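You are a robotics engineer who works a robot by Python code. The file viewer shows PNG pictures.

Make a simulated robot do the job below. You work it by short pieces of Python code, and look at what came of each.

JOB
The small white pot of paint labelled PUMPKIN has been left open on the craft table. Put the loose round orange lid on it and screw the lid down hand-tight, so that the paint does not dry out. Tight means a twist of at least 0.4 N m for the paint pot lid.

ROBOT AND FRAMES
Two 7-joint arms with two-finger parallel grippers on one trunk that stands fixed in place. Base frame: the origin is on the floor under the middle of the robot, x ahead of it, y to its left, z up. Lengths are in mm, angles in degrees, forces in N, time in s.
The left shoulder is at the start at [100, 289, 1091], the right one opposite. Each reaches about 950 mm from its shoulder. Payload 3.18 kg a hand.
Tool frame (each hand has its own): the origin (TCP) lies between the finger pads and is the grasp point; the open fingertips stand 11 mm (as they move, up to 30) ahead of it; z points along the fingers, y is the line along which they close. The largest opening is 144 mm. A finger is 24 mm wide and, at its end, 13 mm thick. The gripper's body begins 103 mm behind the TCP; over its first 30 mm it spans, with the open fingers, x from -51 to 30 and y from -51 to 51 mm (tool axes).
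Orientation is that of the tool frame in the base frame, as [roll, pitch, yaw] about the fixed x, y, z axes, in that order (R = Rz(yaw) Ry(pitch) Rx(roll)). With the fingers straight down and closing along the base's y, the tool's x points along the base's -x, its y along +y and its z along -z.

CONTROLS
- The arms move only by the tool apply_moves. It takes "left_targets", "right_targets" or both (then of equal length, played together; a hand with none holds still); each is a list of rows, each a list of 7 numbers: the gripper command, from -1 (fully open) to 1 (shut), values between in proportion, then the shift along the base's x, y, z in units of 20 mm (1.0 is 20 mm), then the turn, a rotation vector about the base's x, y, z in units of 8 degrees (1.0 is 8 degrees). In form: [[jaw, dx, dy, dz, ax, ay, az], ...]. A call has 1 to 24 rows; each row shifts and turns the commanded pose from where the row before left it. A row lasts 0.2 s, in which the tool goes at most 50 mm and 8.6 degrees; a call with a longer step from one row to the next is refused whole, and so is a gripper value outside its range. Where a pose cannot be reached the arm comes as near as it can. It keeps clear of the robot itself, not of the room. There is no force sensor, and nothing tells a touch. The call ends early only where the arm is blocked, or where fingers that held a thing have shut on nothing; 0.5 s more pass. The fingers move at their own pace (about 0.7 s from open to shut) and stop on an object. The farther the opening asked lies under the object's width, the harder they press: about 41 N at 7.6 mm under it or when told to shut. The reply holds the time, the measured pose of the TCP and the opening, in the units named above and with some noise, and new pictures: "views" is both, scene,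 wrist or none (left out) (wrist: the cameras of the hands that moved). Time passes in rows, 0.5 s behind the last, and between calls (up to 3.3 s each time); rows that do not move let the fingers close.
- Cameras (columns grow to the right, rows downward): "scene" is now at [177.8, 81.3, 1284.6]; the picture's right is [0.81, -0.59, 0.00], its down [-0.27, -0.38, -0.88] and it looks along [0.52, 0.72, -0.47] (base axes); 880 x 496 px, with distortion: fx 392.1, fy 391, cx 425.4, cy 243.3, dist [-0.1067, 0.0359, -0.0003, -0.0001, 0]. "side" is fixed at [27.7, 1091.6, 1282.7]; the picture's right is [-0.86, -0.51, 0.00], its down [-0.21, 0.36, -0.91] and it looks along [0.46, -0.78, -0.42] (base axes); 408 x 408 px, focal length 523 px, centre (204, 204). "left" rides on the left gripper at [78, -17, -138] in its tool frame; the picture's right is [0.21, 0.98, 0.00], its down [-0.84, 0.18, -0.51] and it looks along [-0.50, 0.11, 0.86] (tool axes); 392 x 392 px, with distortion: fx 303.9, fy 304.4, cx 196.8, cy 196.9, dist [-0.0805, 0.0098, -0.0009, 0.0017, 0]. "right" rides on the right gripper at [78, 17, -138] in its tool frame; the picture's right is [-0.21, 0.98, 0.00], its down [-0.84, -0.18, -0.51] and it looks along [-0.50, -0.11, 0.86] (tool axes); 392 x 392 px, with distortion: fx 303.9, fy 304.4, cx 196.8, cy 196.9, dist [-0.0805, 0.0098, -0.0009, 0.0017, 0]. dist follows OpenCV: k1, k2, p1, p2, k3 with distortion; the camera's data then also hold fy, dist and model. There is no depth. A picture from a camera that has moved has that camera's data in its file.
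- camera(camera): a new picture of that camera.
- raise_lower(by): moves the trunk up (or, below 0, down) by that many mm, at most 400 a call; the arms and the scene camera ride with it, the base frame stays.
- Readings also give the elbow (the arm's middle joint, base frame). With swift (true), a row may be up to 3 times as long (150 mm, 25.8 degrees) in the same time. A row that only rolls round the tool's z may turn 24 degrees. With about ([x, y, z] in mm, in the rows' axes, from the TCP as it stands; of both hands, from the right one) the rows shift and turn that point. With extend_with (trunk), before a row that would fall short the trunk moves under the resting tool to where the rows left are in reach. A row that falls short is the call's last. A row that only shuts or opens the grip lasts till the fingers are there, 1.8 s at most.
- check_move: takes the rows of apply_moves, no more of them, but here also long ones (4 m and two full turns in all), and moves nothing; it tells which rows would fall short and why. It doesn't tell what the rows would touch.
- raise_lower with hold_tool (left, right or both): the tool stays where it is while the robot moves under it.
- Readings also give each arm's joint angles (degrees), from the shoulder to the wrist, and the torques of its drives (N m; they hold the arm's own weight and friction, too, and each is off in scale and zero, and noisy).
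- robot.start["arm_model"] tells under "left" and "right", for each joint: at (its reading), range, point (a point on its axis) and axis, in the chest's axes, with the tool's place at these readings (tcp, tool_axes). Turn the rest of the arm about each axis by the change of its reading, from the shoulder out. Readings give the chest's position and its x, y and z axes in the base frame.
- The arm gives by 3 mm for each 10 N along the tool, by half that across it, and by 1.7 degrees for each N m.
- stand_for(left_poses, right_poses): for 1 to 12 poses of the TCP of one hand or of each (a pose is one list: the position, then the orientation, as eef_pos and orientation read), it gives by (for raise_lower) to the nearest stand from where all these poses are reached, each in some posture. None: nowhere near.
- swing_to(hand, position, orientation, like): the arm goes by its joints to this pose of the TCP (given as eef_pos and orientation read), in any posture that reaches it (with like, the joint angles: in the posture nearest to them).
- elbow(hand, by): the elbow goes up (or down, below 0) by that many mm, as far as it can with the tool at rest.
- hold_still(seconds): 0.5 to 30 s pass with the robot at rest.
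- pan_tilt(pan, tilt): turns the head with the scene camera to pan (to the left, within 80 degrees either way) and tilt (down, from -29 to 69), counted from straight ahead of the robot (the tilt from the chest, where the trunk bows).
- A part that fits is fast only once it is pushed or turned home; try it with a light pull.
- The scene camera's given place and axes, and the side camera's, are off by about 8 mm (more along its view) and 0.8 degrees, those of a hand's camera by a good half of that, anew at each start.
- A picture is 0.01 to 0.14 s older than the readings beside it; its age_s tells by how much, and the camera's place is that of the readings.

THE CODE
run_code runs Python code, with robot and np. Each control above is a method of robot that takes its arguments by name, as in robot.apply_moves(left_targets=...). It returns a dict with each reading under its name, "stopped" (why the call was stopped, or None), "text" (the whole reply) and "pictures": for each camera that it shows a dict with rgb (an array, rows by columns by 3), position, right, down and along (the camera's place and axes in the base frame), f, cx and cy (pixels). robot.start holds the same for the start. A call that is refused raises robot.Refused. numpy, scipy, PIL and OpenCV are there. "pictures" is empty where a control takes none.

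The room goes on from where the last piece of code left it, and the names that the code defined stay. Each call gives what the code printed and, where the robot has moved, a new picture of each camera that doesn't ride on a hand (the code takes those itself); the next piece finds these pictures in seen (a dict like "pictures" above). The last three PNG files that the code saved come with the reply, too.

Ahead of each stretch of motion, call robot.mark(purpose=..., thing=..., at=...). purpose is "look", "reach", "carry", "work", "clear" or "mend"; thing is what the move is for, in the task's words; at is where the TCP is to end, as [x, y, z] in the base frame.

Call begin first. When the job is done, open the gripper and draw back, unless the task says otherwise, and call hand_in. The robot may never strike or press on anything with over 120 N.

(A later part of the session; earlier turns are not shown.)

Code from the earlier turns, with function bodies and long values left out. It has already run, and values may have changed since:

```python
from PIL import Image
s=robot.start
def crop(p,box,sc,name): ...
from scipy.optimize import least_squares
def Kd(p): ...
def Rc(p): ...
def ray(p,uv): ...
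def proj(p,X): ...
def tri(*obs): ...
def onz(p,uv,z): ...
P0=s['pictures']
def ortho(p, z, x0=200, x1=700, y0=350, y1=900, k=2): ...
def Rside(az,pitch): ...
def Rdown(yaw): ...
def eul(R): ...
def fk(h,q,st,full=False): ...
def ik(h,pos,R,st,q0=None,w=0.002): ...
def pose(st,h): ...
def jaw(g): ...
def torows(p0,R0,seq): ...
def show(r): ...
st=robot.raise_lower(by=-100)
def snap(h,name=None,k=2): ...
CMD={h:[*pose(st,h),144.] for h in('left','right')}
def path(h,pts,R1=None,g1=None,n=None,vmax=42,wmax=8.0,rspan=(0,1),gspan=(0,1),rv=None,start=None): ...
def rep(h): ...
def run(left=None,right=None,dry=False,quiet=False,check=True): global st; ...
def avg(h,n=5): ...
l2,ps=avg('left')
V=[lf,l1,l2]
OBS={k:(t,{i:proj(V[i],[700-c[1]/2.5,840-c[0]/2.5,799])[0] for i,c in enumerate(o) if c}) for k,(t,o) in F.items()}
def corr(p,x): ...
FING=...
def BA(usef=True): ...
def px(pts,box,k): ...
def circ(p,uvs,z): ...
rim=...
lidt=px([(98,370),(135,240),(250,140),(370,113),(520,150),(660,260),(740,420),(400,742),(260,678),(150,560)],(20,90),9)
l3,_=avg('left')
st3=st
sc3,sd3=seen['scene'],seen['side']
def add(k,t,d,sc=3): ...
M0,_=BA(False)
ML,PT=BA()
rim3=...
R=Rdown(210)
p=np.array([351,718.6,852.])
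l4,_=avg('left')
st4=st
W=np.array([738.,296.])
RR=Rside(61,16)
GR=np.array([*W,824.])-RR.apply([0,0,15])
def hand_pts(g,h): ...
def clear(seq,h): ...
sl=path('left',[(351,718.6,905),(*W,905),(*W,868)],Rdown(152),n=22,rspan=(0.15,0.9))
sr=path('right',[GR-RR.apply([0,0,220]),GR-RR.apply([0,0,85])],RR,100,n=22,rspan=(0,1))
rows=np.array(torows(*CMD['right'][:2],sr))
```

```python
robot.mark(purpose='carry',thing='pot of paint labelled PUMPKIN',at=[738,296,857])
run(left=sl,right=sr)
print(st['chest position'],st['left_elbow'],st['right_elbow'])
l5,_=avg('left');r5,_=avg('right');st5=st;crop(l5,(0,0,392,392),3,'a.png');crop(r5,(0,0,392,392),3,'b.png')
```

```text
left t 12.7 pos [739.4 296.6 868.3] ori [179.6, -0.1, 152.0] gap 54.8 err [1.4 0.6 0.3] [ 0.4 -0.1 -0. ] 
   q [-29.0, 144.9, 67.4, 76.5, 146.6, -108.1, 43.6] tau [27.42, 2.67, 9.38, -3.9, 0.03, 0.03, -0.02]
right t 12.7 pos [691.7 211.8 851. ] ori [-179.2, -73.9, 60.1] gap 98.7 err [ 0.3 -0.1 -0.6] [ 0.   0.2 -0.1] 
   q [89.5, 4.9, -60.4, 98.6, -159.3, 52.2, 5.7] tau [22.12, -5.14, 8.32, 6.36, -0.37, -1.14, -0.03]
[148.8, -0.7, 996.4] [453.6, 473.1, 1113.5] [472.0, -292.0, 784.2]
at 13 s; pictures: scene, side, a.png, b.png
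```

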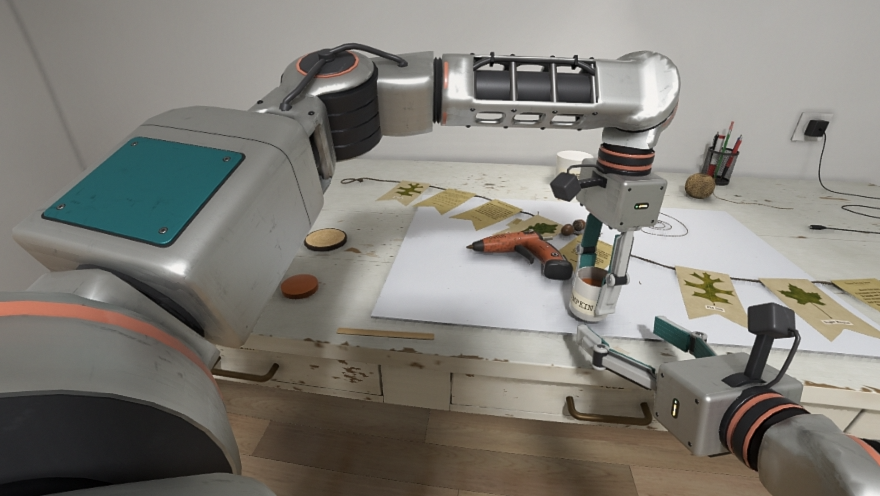

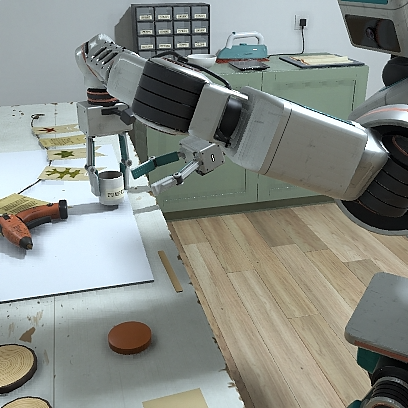

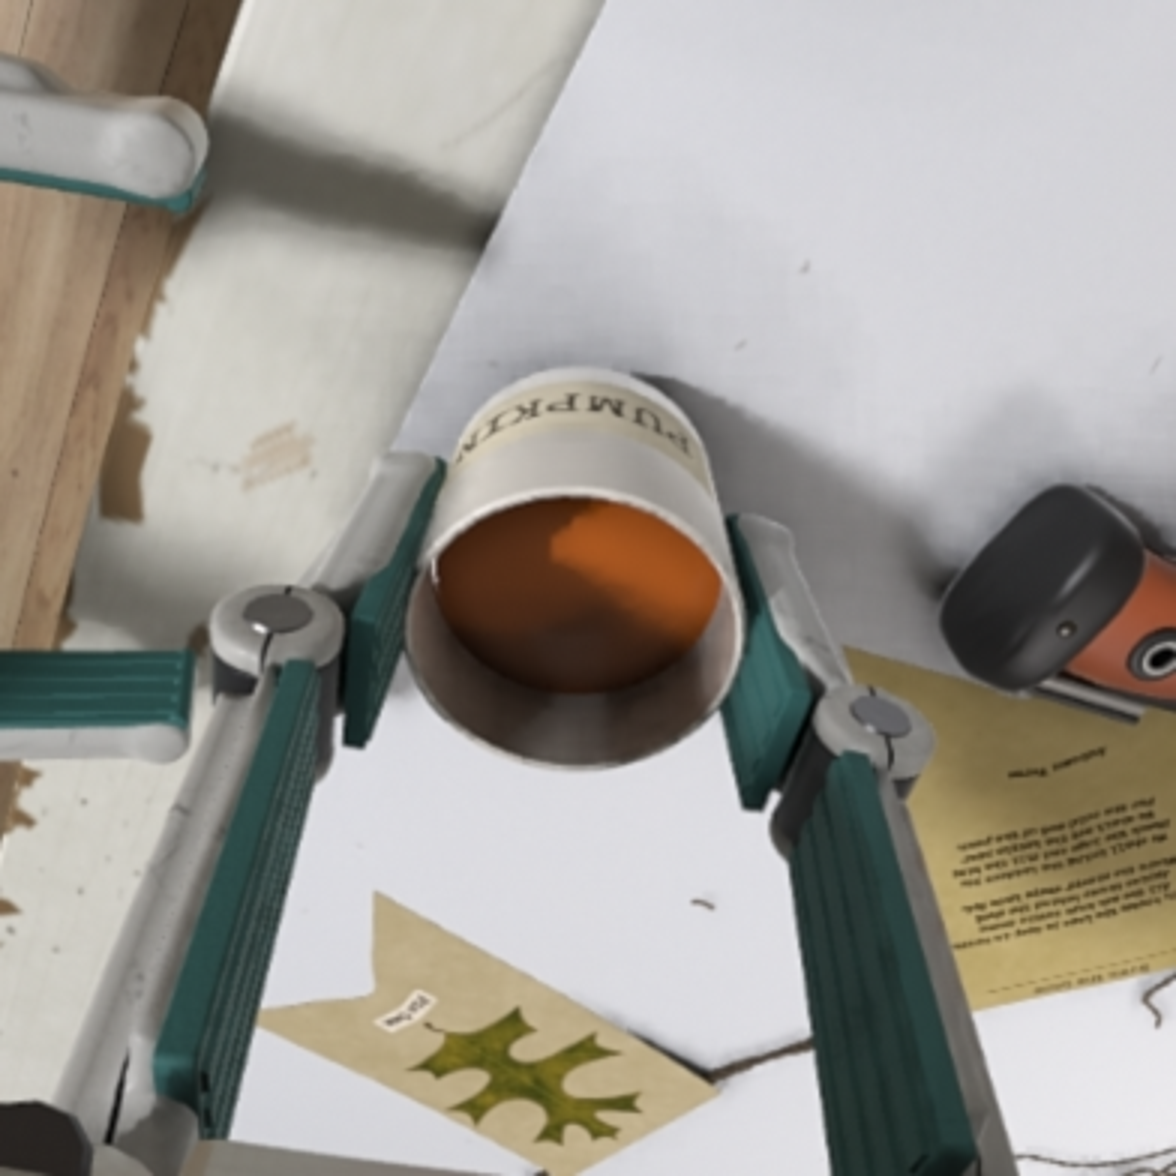

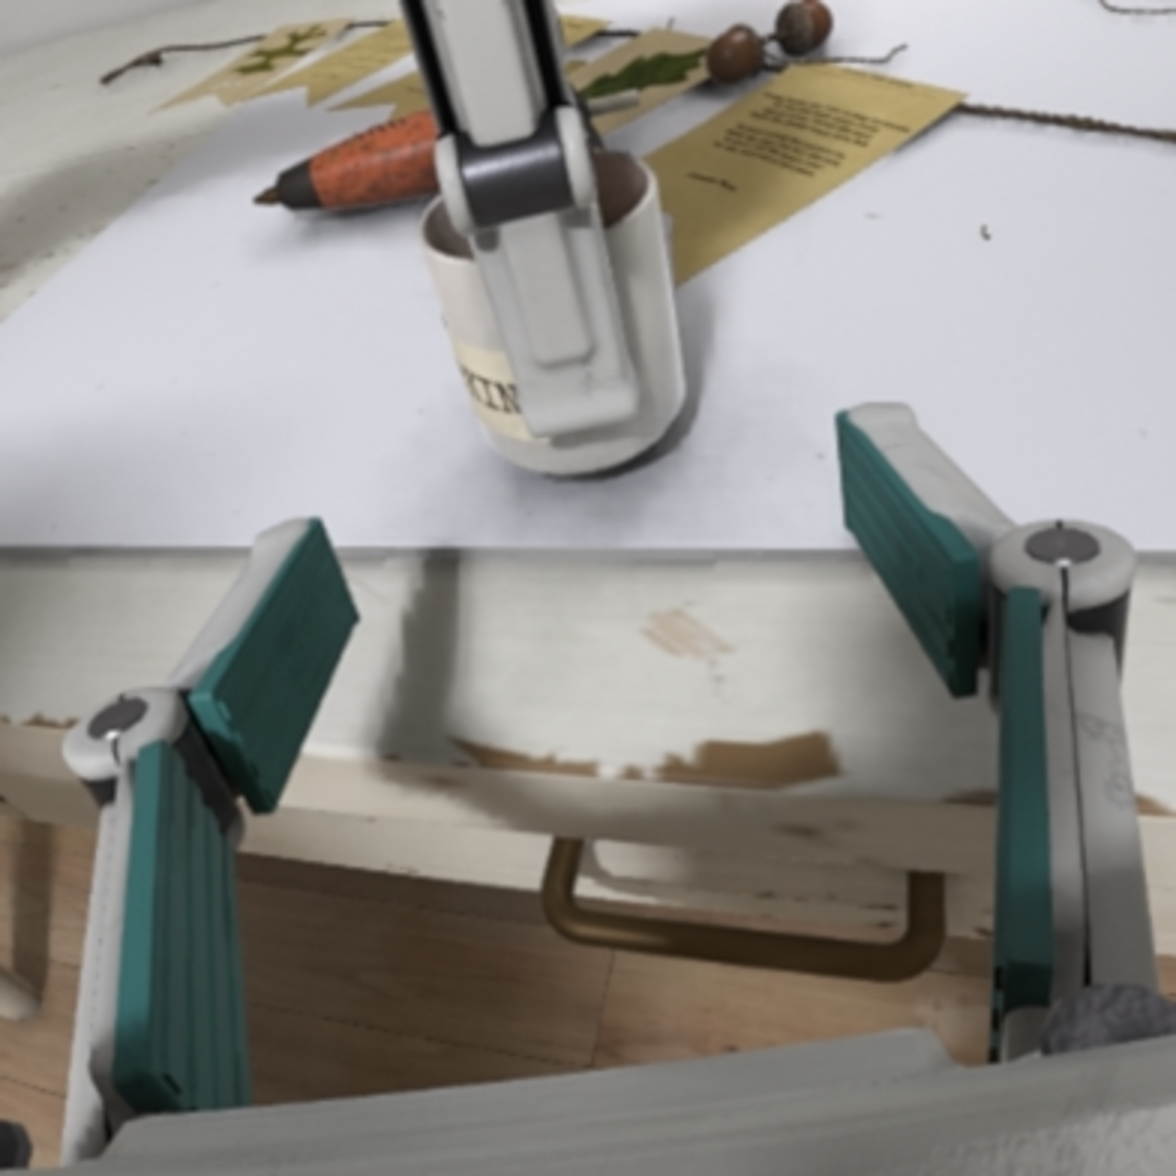

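```python
def toolcam(p,S,h):
    t,R=pose(S,h);M=Rc(p)@R.as_matrix();return dict(p,position=R.inv().apply(p['position']-t),right=M[0],down=M[1],along=M[2])
a,b=toolcam(P0['right'],s,'right'),toolcam(r5,st5,'right');print(a['position'],b['position'],toolcam(l5,st5,'left')['position'],toolcam(l4,st4,'left')['position'],toolcam(l3,st3,'left')['position'])
TR=dict(a,**{k:(a[k]+b[k])/2 for k in('position','right','down','along')})
FR=[(143.8,10.5,np.array([(124,382),(158,450),(659,274),(658,355)])/2-.5),(99.3,23.8,np.array([(317,518),(360,617),(836,413),(846,523)])/3-.5)]
def f(m):
    T=corr(TR,m);w=11.7
    return np.concatenate([m[:3]/4,m[3:]/.4]+[(proj(T,[[w,-g/2,z],[-w,-g/2,z],[w,g/2,z],[-w,g/2,z]])-uv).ravel() for g,z,uv in FR])
r=least_squares(f,np.zeros(6));MR=r.x;print(MR.round(2),r.fun.round(1))
cl,cr=corr(l5,ML),corr(r5,MR);u=lambda a:np.array(a)/3-.5
for n,a,b in[('curl',(703,903),(985,232)),('chip',(144,522),(827,732)),('chip2',(99,515),(843,772)),('sp',(213,464),(717,682)),('b1',(741,345),(419,411)),('b2',(805,266),(324,385)),('b3',(493,364),(562,514)),('tipL',(192,652),(846,523)),('tipU',(186,728),(836,413))]:
    X,e=tri((cl,u(a)),(cr,u(b)));t,R=pose(st5,'right');print(n,X,e,R.inv().apply(X-t).round(1) if 'tip' in n else '')
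print('board edge',[onz(cl,u(a),801).round(1) for a in[(606,0),(395,440)]],'table edge',[onz(cl,u(a),797).round(1) for a in[(243,0),(70,590)]])
```

```text
[  78.62658381   14.91912295 -139.62625143] [  78.99343488   15.80084855 -139.08278266] [  80.04623366  -17.00536408 -138.1825896 ] [  78.01617219  -17.59297848 -139.60348844] [  78.55761761  -17.30729428 -139.86707361]
[ 2.61  0.21  6.69  0.02 -0.11 -0.33] [ 0.7  0.1  1.7  0.  -0.3 -0.8  0.4 -0.2  0.3 -0.2 -0.4  0.2  0.1  0.5  0.2 -0.3 -0.6  0.3  0.2 -0.7  0.1  0.5]
curl [887.6 291.7 805.8] [0.5, 0.5] 
chip [723.1 188.9 799.5] [1.3, 1.3] 
chip2 [718.2 179.5 800.5] [1.7, 1.7] 
sp [714.1 213.3 800.1] [1.1, 1.1] 
b1 [709.6 336.1 818.5] [5.2, 5.2] 
b2 [692.  348.  833.8] [7.4, 7.4] 
b3 [714.1 283.9 800.5] [4.4, 4.4] 
tipL [743.6 204.7 833.2] [1.1, 1.1] [-11.6  48.9  23.2]
tipU [747.5 210.1 855.4] [0.1, 0.1] [11.5 49.6 23.4]
board edge [array([649.7, 327.2, 801. ]), array([719.7, 257.4, 801. ])] table edge [array([629.1, 261.3, 797. ]), array([734.2, 158.2, 797. ])]
at 13 s; pictures: none, as the robot has not moved
```

```python
robot.mark(purpose='carry',thing='pot of paint labelled PUMPKIN',at=[738,296,855])
R=Rdown(152)
run(left=[(np.array([*W,z]),R,47) for z in(863,858,855.5,854.5)])
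l6,_=avg('left');r6,_=avg('right');st6=st
Image.fromarray(np.hstack([r5['rgb'][30:200,120:260],r6['rgb'][30:200,120:260]])).resize((1400,850),Image.BICUBIC).save('a.png');crop(l6,(0,0,392,392),3,'b.png')
```

```text
left t 13.8 pos [738.5 296.9 855.8] ori [179.6, 0.0, 152.0] gap 54.8 err [0.5 0.9 1.3] [ 0.4 -0.2  0. ] 
   q [-29.8, 144.5, 67.2, 77.5, 145.2, -106.4, 43.2] tau [24.94, 3.53, 9.05, -4.2, 0.12, 0.08, -0.07]
at 14 s; pictures: scene, side, a.png, b.png
```

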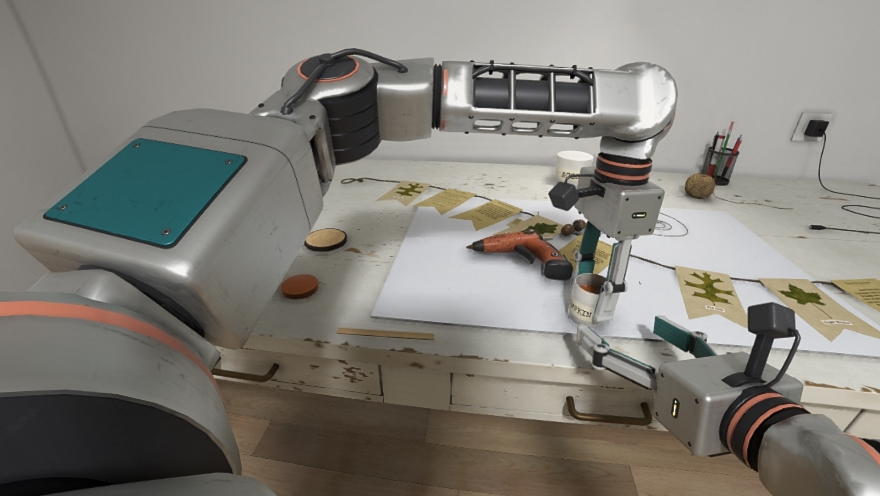

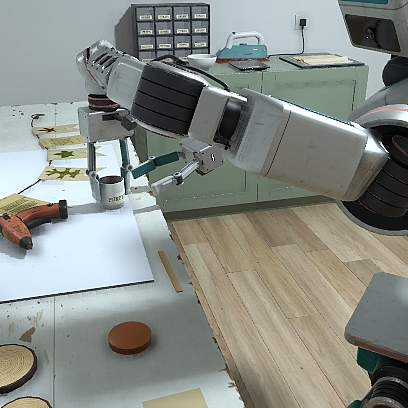

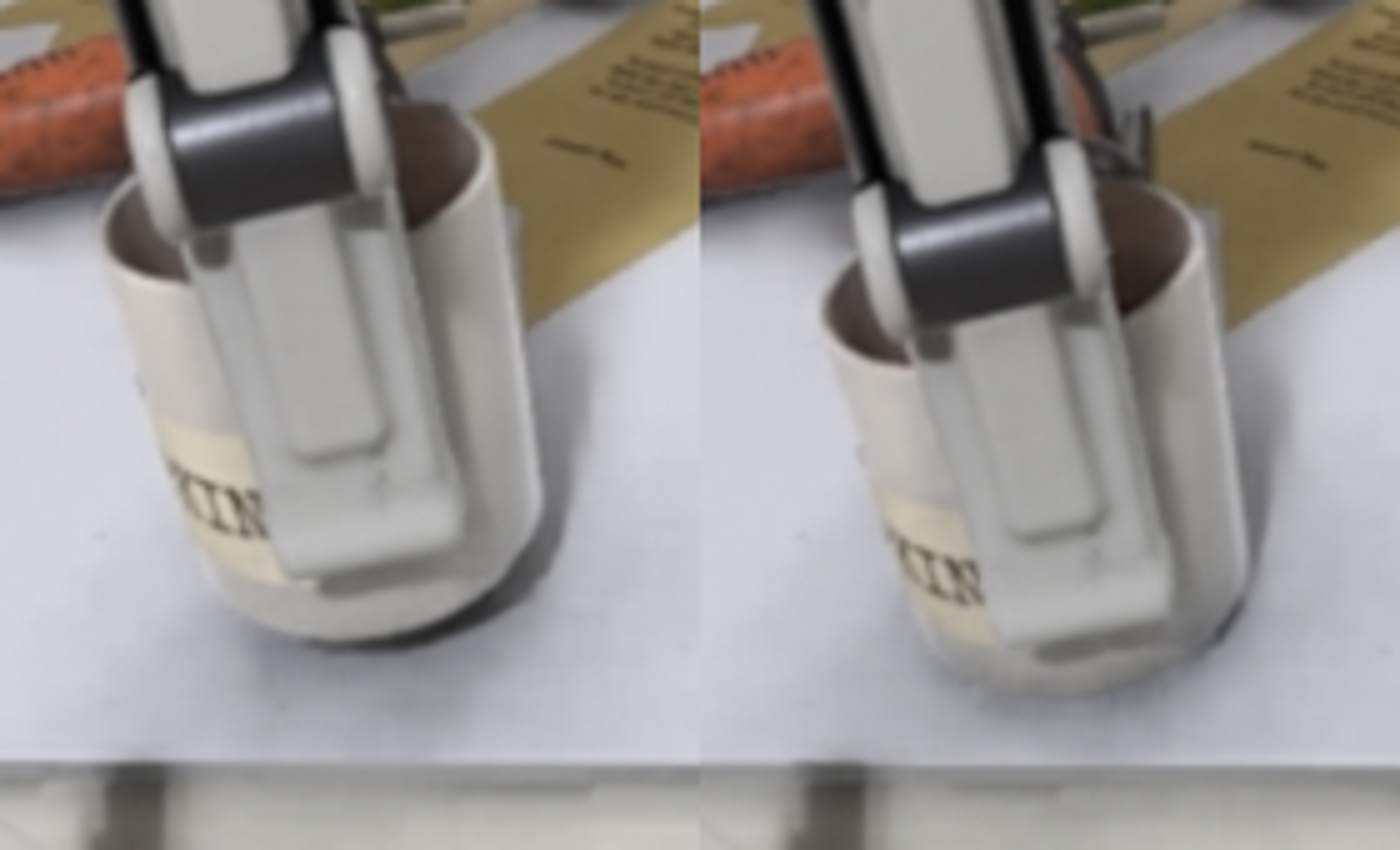

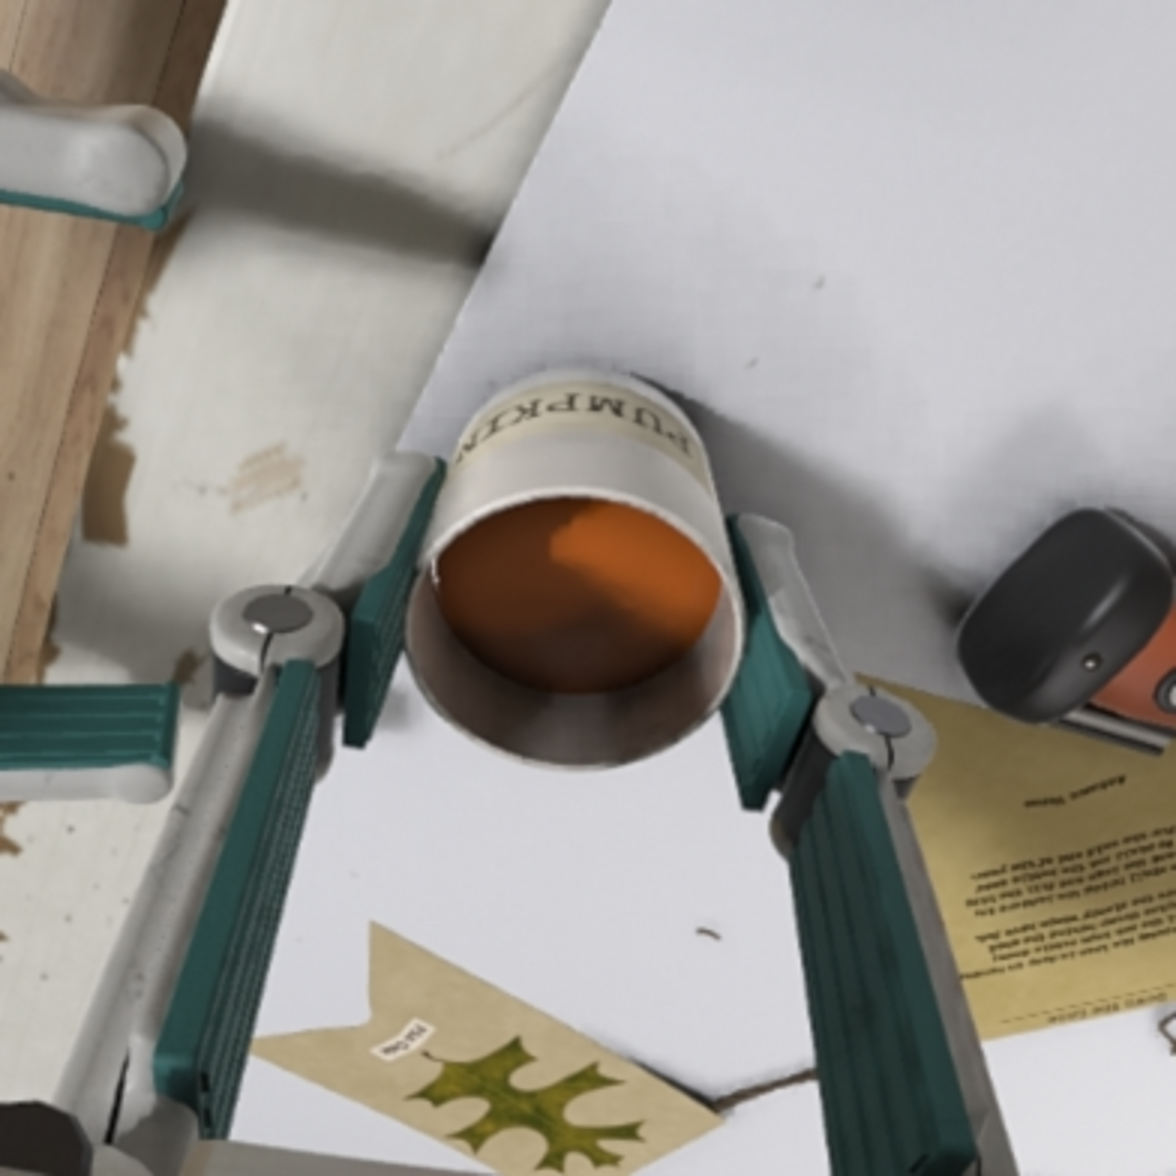

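```python
GR=np.array([738.5,296.5,825.5])-RR.apply([0,0,15])
p=CMD['left'][0].copy();R=CMD['left'][1]
robot.mark(purpose='clear',thing='pot of paint labelled PUMPKIN',at=[738,296,915])
s1=[(p,R,82)]+path('left',[(*W,915)],n=4,start=(p,R,82))
s2=path('left',[(700,337,935),(426,638,925),(426,638,862)],Rdown(275),86,start=s1[-1],wmax=8.5)
print(len(s2))
pr=CMD['right']
sr=[tuple(pr)]*3+path('right',[GR],g1=80,n=10)
run(left=s1)
r7,_=avg('right');l7,_=avg('left');st7=st
robot.mark(purpose='reach',thing='orange lid',at=[426,638,862])
run(left=s2,right=sr)
l8,_=avg('left');r8,_=avg('right');st8=st
crop(l7,(0,0,392,392),3,'a.png');crop(l8,(0,0,392,392),3,'b.png');crop(r8,(0,0,392,392),3,'c.png')
```

```text
20
left t 15.9 pos [737.9 297.5 914.5] ori [179.6, 0.0, 152.0] gap 82.3 err [-0.1  1.5 -0.5] [ 0.4 -0.2  0. ] 
   q [-27.0, 145.9, 70.8, 73.0, 151.3, -116.1, 46.6] tau [25.93, 3.79, 8.67, -3.78, 0.09, 0.09, 0.01]
left t 21.0 pos [425.5 638.9 861.2] ori [179.9, -0.4, -85.1] gap 85.5 err [-0.5  0.9 -0.8] [-0.4  0.1 -0.1] 
   q [89.1, 110.4, -44.2, 109.3, 146.5, -120.1, 140.7] tau [4.91, 12.34, 9.92, -2.65, -0.06, 0.05, 0.05]
right t 21.0 pos [730.6 284.  829.5] ori [179.2, -74.1, 61.8] gap 81.7 err [-0.9  0.1 -0.1] [-0.  -0.2  0. ] 
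   q [91.9, -6.5, -61.3, 78.7, -155.0, 42.5, 1.3] tau [22.63, -7.2, 7.7, 7.11, -0.29, -1.22, 0.01]
at 21 s; pictures: scene, side, a.png, b.png, c.png
```

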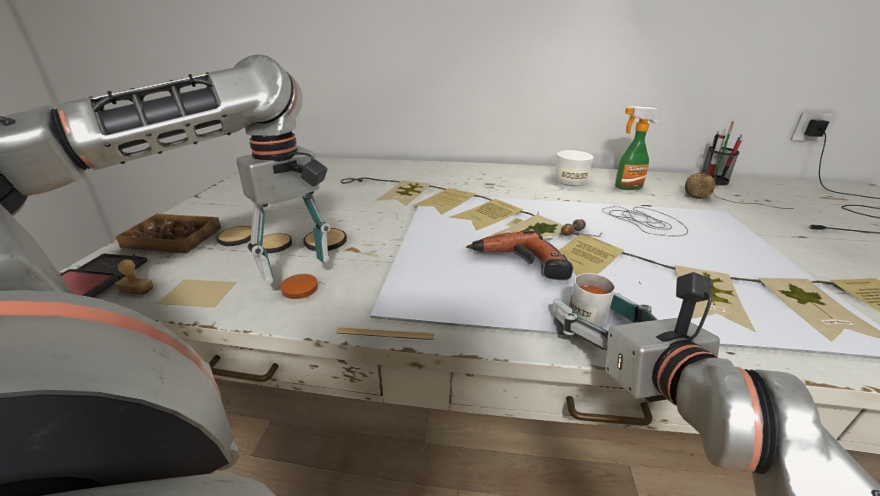

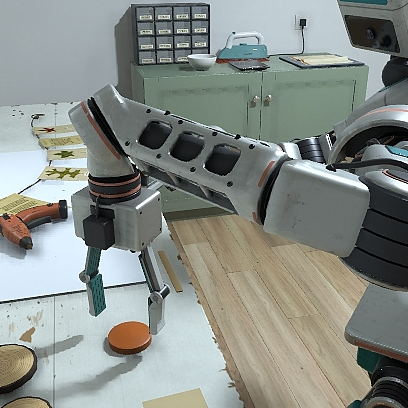

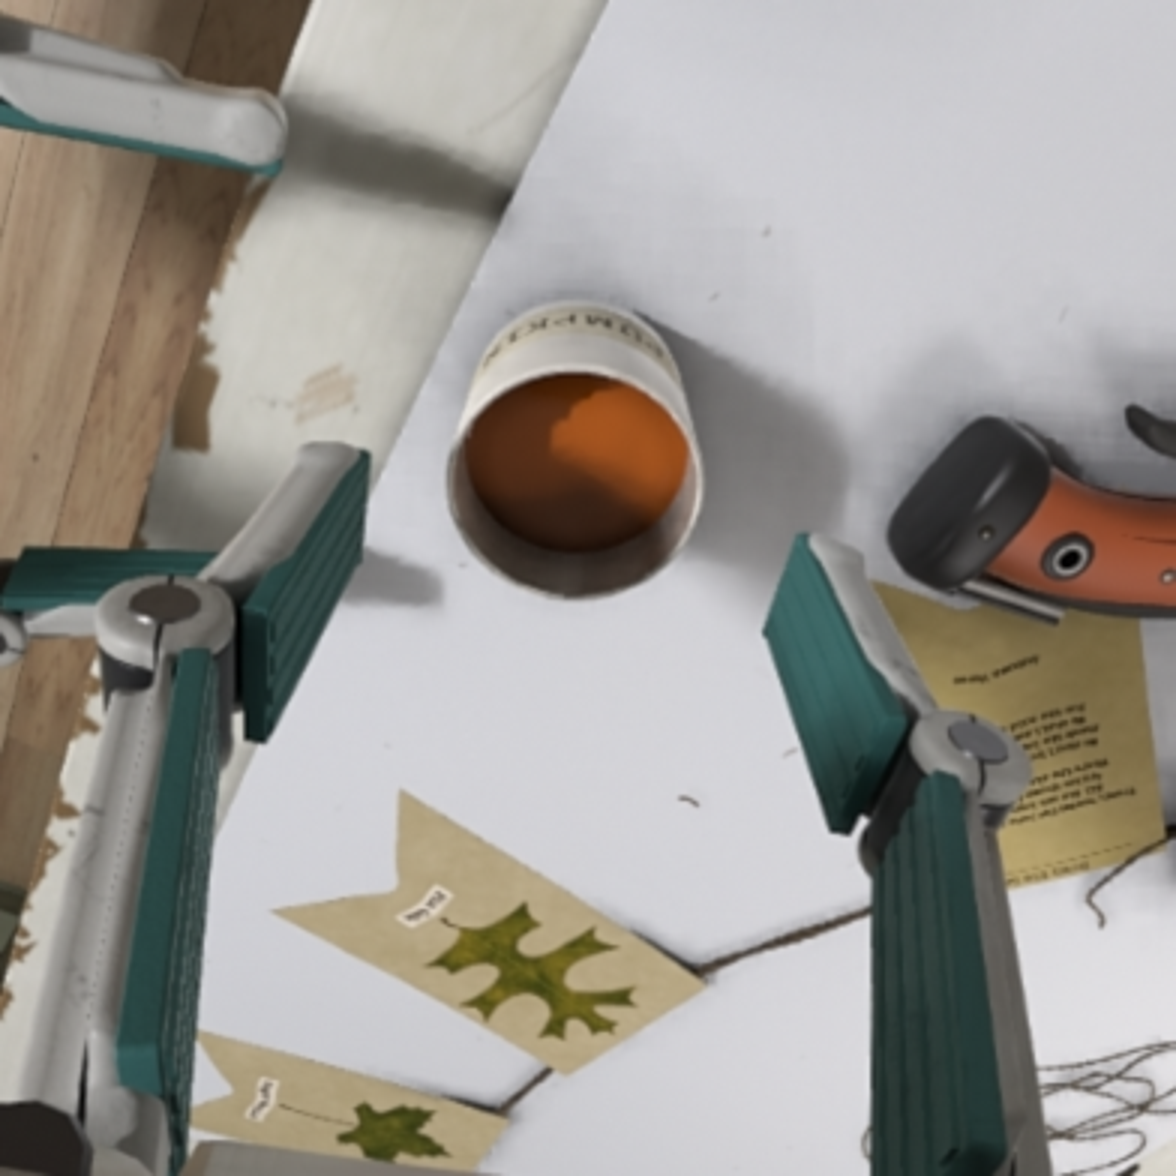

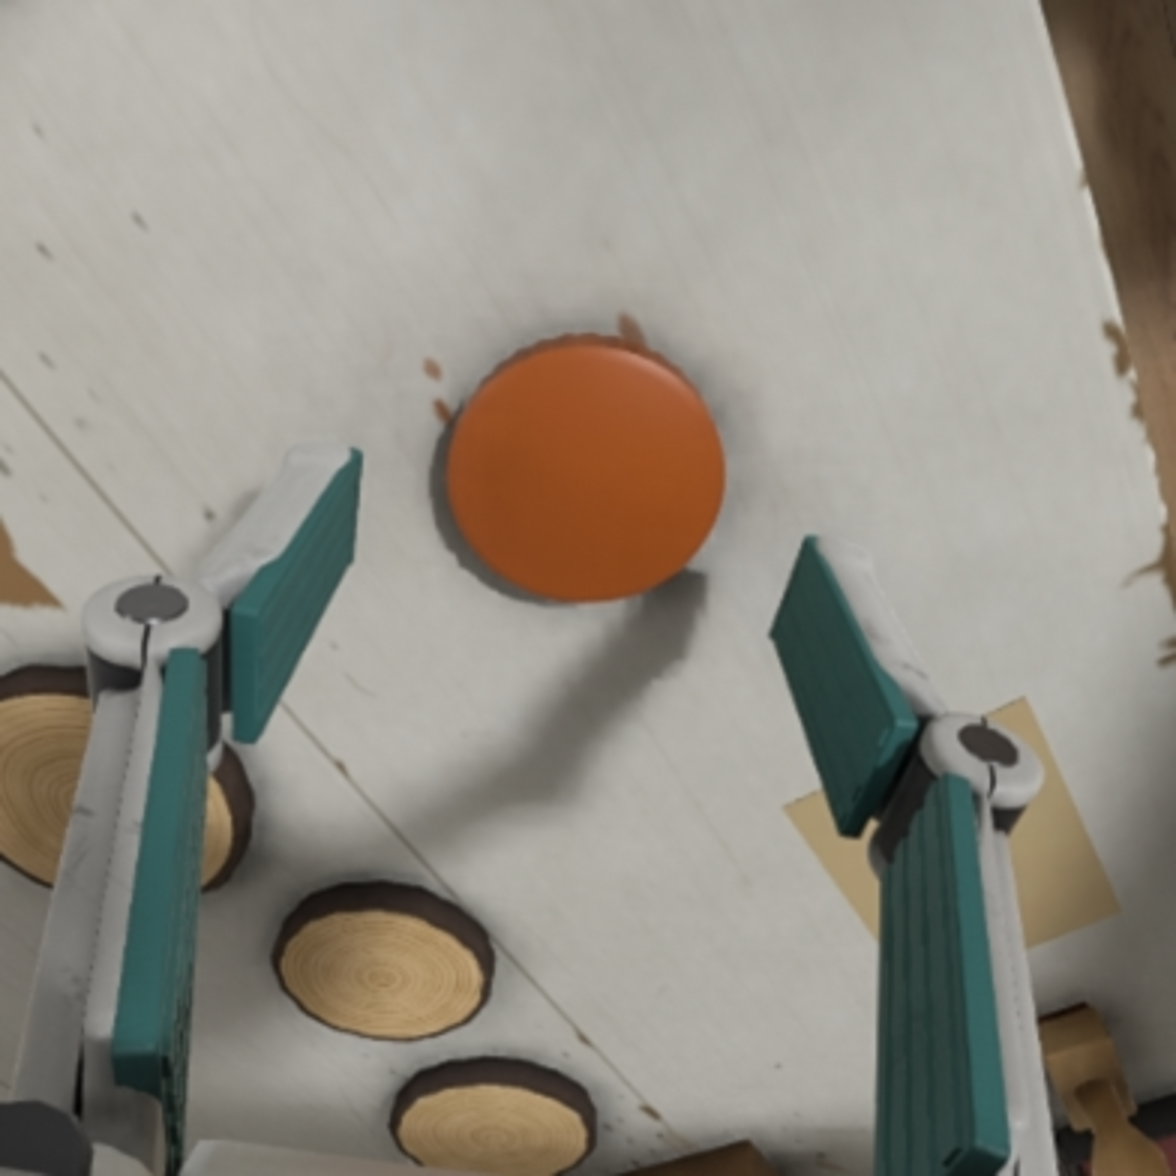

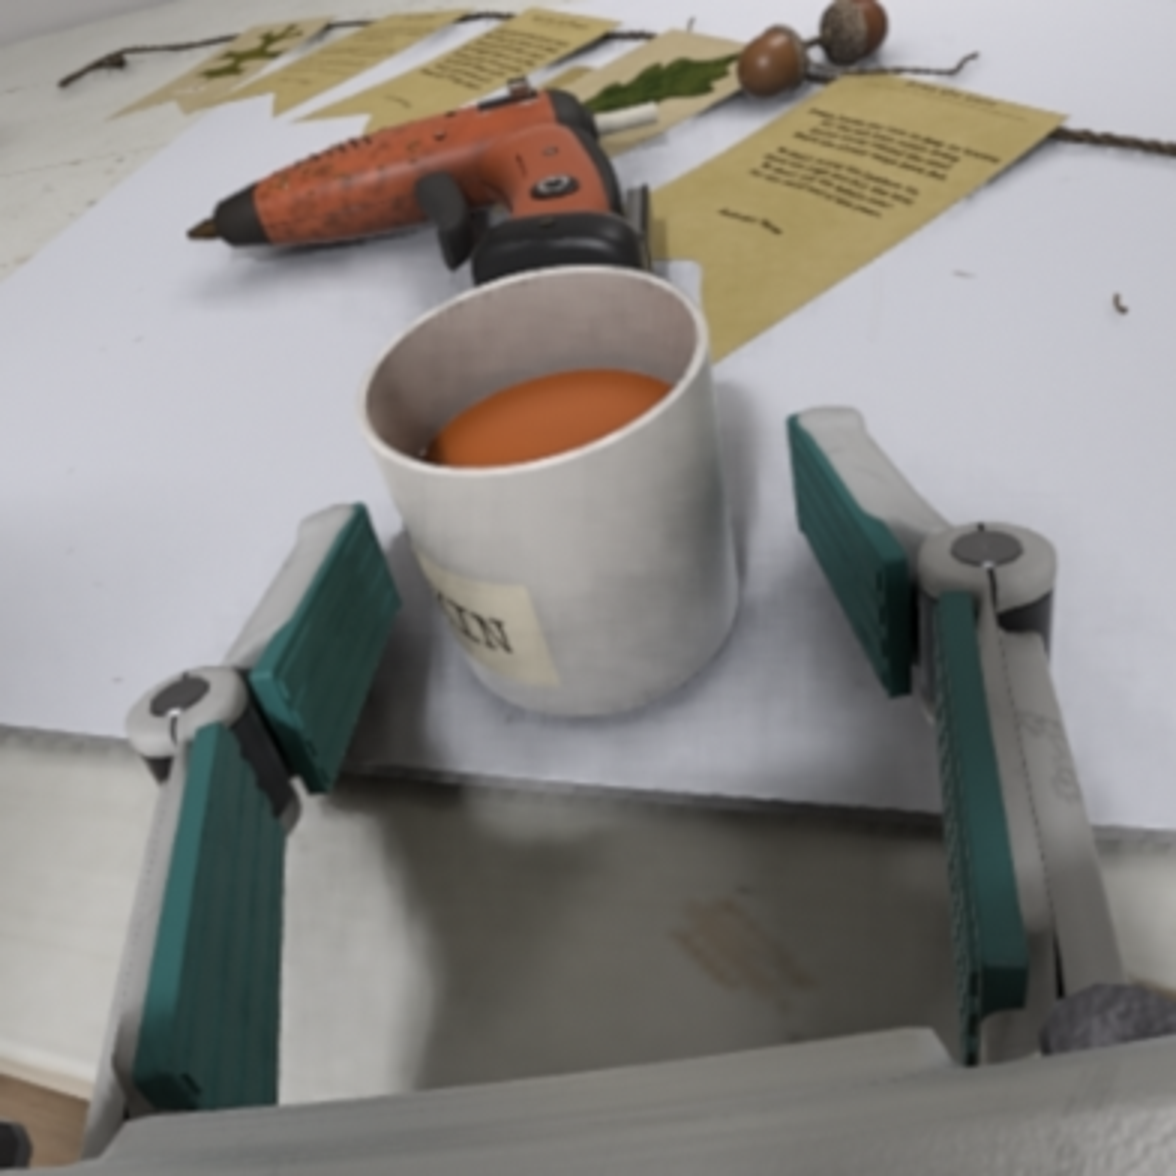

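```python
sc8,sd8=seen['scene'],seen['side']
V.append(l8)
for k,c in dict(drop=(432,369),A=(209,514),C=(43,249),seam=(341,767),c1=(64,606),k1=(1026,697),k2=(1121,911),s1=(779,1066),s4=(650,1111),wood2=(382,977),e1=(1100,327)).items(): add(k,None,{4:c})
FING.append((85.7,np.array([(361,452),(353,561),(809,535),(770,635)])/3-.5))
M0,_=BA(False);ML,PT=BA()
from scipy.ndimage import map_coordinates
def orange_edge(p,c0,r0,r1,angs):
    a=p['rgb'].astype(float);o=(a[...,0]-a[...,2]);out=[]
    for t in np.radians(angs):
        rr=np.arange(r0,r1,0.1);xs=c0[0]+rr*np.cos(t);ys=c0[1]+rr*np.sin(t)
        v=map_coordinates(o,[ys,xs],order=1);th=(v[:10].mean()+v[-10:].mean())/2;i=np.where(v>th)[0].max();out.append((xs[i],ys[i]))
    return np.array(out)
e8=orange_edge(l8,(195,156),36,54,np.arange(-5,190,15))
e2=lidt[[0,1,7,8,9]]
for z in(804,806,808,810): print(z,circ(corr(l8,ML),e8,z),circ(corr(l2,ML),lidt,z))
b8=px([(500,372),(540,345),(590,334),(660,355),(695,387)],(0,0),3)
x,_=circ(corr(l8,ML),e8,806);print([np.linalg.norm(onz(corr(l8,ML),a,797)[:2]-x[:2]).round(1) for a in b8])
rim8=px([(363,408),(385,353),(450,302),(520,277),(600,268),(670,287),(704,335),(680,390),(620,435),(540,464),(460,471),(392,455)],(0,0),3)
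for z in(862,864,866,868): print(z,circ(corr(r8,MR),rim8,z))
base8=px([(490,690),(540,712),(600,716),(680,686),(730,630)],(0,0),3)
for z in(802,804,806): print(z,circ(corr(r8,MR),base8,z))
rim7=px([(448,480),(470,420),(520,380),(575,369),(635,383),(682,425),(702,485),(680,548),(630,586),(575,597),(515,583),(466,540)],(0,0),3)
print(circ(corr(l7,ML),rim7,865))
crop(sd8,(80,280,180,370),10,'a.png');crop(sc8,(250,230,350,310),10,'b.png')
```

```text
fit [  8.31 -47.11 -43.32   4.33   0.95   0.19 811.46 845.75  12.    11.    20.    20.    20.  ] 
 sd [0.62 1.06 2.11 0.09 0.1  0.13 2.27 4.39 1.   0.7  1.   1.   1.  ] rms 22.67
fit [  1.41 -19.17  -7.96   1.33  -0.41  -0.16 792.15 815.33  13.98  15.72  38.74  43.3   41.55] 
 sd [0.39 0.5  0.78 0.09 0.1  0.1  0.97 4.17 0.19 0.66 1.   1.03 1.02] rms 21.88
804 (array([425.14, 629.38,  32.52]), np.float64(0.23)) (array([419.9 , 629.26,  32.2 ]), np.float64(0.66))
806 (array([425.42, 628.51,  32.19]), np.float64(0.23)) (array([418.73, 629.42,  31.94]), np.float64(0.65))
808 (array([425.7 , 627.63,  31.86]), np.float64(0.23)) (array([417.56, 629.58,  31.68]), np.float64(0.65))
810 (array([425.98, 626.75,  31.53]), np.float64(0.23)) (array([416.39, 629.73,  31.42]), np.float64(0.64))
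[np.float64(31.2), np.float64(32.1), np.float64(32.8), np.float64(32.6), np.float64(32.4)]
862 (array([740.18, 300.38,  27.65]), np.float64(0.42))
864 (array([738.96, 297.22,  26.92]), np.float64(0.41))
866 (array([737.74, 294.06,  26.19]), np.float64(0.4))
868 (array([736.52, 290.89,  25.45]), np.float64(0.39))
802 (array([740.77, 302.96,  29.09]), np.float64(0.24))
804 (array([740.09, 301.16,  28.66]), np.float64(0.24))
806 (array([739.4 , 299.36,  28.23]), np.float64(0.23))
(array([725.57, 298.75,  28.11]), np.float64(0.29))
at 21 s; pictures: a.png, b.png
```

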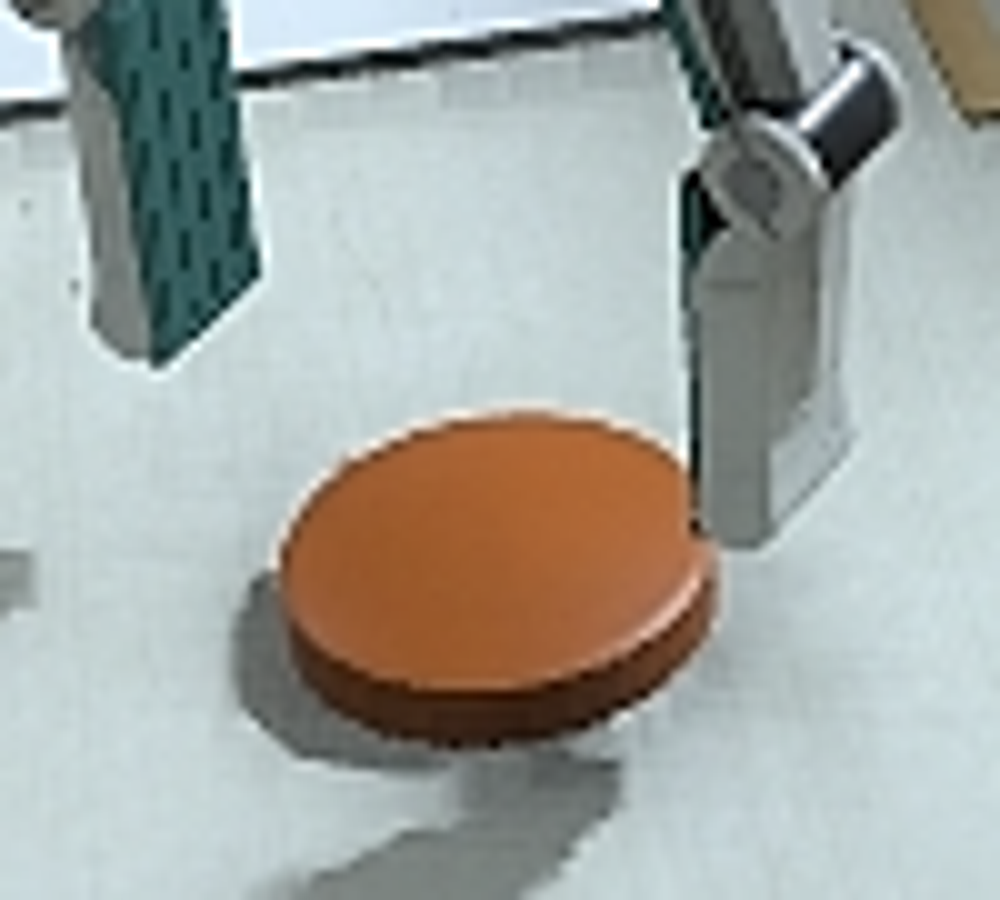

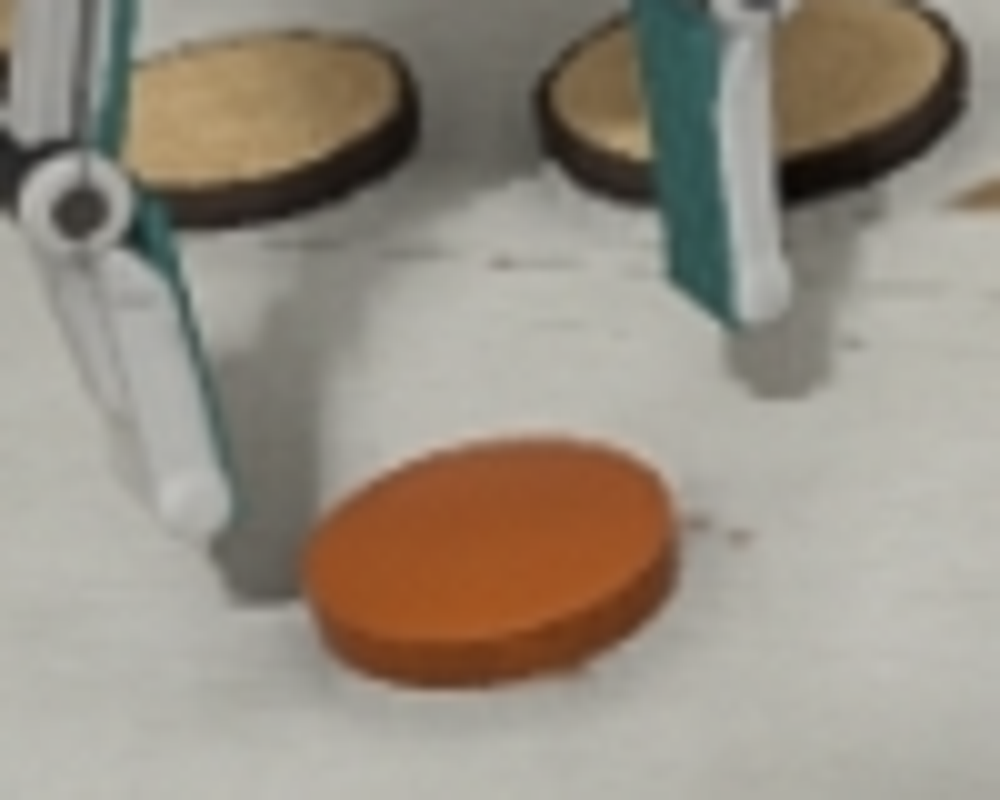

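```python
m=np.array([0.63,-6.82,6.59,0.36,-0.22,-0.4])
for k,(t,o) in OBS.items():
    if 4 in o:
        z=797 if t=='t' else 806;P={i:onz(corr(V[i],m),uv,z)[:2].round(1) for i,uv in o.items()};print(k,P)
        if np.linalg.norm(P[4]-P[min(P)])>6: del o[4];print('  dropped')
M0,_=BA(False);ML,PT=BA()
for z in(804,806,808,810): print(z,circ(corr(l8,ML),e8,z),circ(corr(l2,ML),lidt,z))
print(circ(corr(l7,ML),rim7,864.5))
```

```text
drop {0: array([462.9, 624.1]), 1: array([463.4, 624.1]), 2: array([463.7, 625.4]), 4: array([462.8, 626.4])}
A {0: array([507.5, 674.3]), 1: array([507.7, 673.6]), 4: array([507.5, 676. ])}
C {0: array([568.9, 624.2]), 1: array([567.8, 623.6]), 4: array([548.1, 623.3])}
  dropped
c1 {0: array([543. , 711.9]), 2: array([542. , 712.6]), 4: array([542.5, 713.3])}
seam {0: array([464.8, 745. ]), 2: array([465.2, 744.6]), 3: array([466.5, 744.1]), 4: array([464.6, 746.2])}
e1 {0: array([429.8, 472.3]), 1: array([430.6, 473.4]), 4: array([324.4, 574.6])}
  dropped
k1 {2: array([291.9, 667.7]), 3: array([292.2, 666.5]), 4: array([288. , 669.6])}
k2 {2: array([211.9, 736.7]), 3: array([211.5, 736.3]), 4: array([207.7, 739.9])}
s1 {2: array([288.5, 846.2]), 3: array([289. , 846.8]), 4: array([285.8, 849.3])}
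wood2 {2: array([439.6, 821.7]), 3: array([441.2, 822.7]), 4: array([438.2, 824.2])}
s4 {2: array([323.7, 890.3]), 3: array([324.6, 890.5]), 4: array([322.9, 891.3])}
fit [  2.7   -6.24   0.81   0.51   0.06  -0.25 802.88 805.28  12.    11.    20.    20.    20.  ] 
 sd [0.67 1.09 2.1  0.1  0.11 0.13 2.27 4.65 1.   0.7  1.   1.   1.  ] rms 0.62
fit [  1.32  -7.32   6.17   0.45  -0.04  -0.34 798.23 800.72  11.78  10.64  24.99  27.8   26.71] 
 sd [0.36 0.48 0.74 0.1  0.1  0.1  0.94 4.27 0.16 0.67 0.95 0.97 0.96] rms 0.68
804 (array([423.37, 639.97,  31.28]), np.float64(0.22)) (array([426.38, 637.3 ,  31.17]), np.float64(0.46))
806 (array([423.63, 639.13,  30.95]), np.float64(0.21)) (array([425.24, 637.49,  30.91]), np.float64(0.46))
808 (array([423.89, 638.29,  30.62]), np.float64(0.21)) (array([424.09, 637.69,  30.65]), np.float64(0.46))
810 (array([424.14, 637.44,  30.29]), np.float64(0.21)) (array([422.95, 637.88,  30.39]), np.float64(0.45))
(array([736.04, 294.48,  26.96]), np.float64(0.38))
at 21 s; pictures: none, as the robot has not moved
```

```python
robot.mark(purpose='reach',thing='orange lid',at=[424,638,830])
pl=np.array([424.5,637.0,830.6])
run(left=path('left',[(424.5,637,850),pl],g1=76,n=5),right=[(GR,RR,g) for g in(68,58,48,40,40)])
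l9,_=avg('left');r9,_=avg('right');st9=st
crop(l9,(0,0,392,392),3,'a.png');crop(r9,(0,0,392,392),3,'b.png')
a=np.mean([robot.camera(camera='scene')['pictures']['scene']['rgb'] for _ in range(4)],0).astype(np.uint8);b=np.mean([robot.camera(camera='side')['pictures']['side']['rgb'] for _ in range(4)],0).astype(np.uint8)
Image.fromarray(np.hstack([a[240:320,255:345],b[290:370,85:175]])).resize((1620,720),Image.BICUBIC).save('c.png')
```

```text
left t 22.4 pos [424.6 637.8 831.2] ori [179.6, -0.2, -85.1] gap 76.4 err [0.1 0.8 0.6] [-0.2  0.4 -0.1] 
   q [90.7, 110.8, -50.3, 111.3, 141.1, -113.6, 137.2] tau [5.34, 11.44, 9.49, -1.78, -0.05, 0.17, 0.01]
right t 22.4 pos [730.6 283.9 829.5] ori [179.4, -74.2, 61.5] gap 55.6 err [-0.9  0.  -0.1] [ 0.1 -0.2 -0.1] 
   q [91.9, -6.5, -61.3, 78.7, -154.9, 42.5, 1.3] tau [23.16, -7.26, 7.76, 7.23, -0.19, -1.28, -0.06]
at 22 s; pictures: scene, side, a.png, b.png, c.png
```

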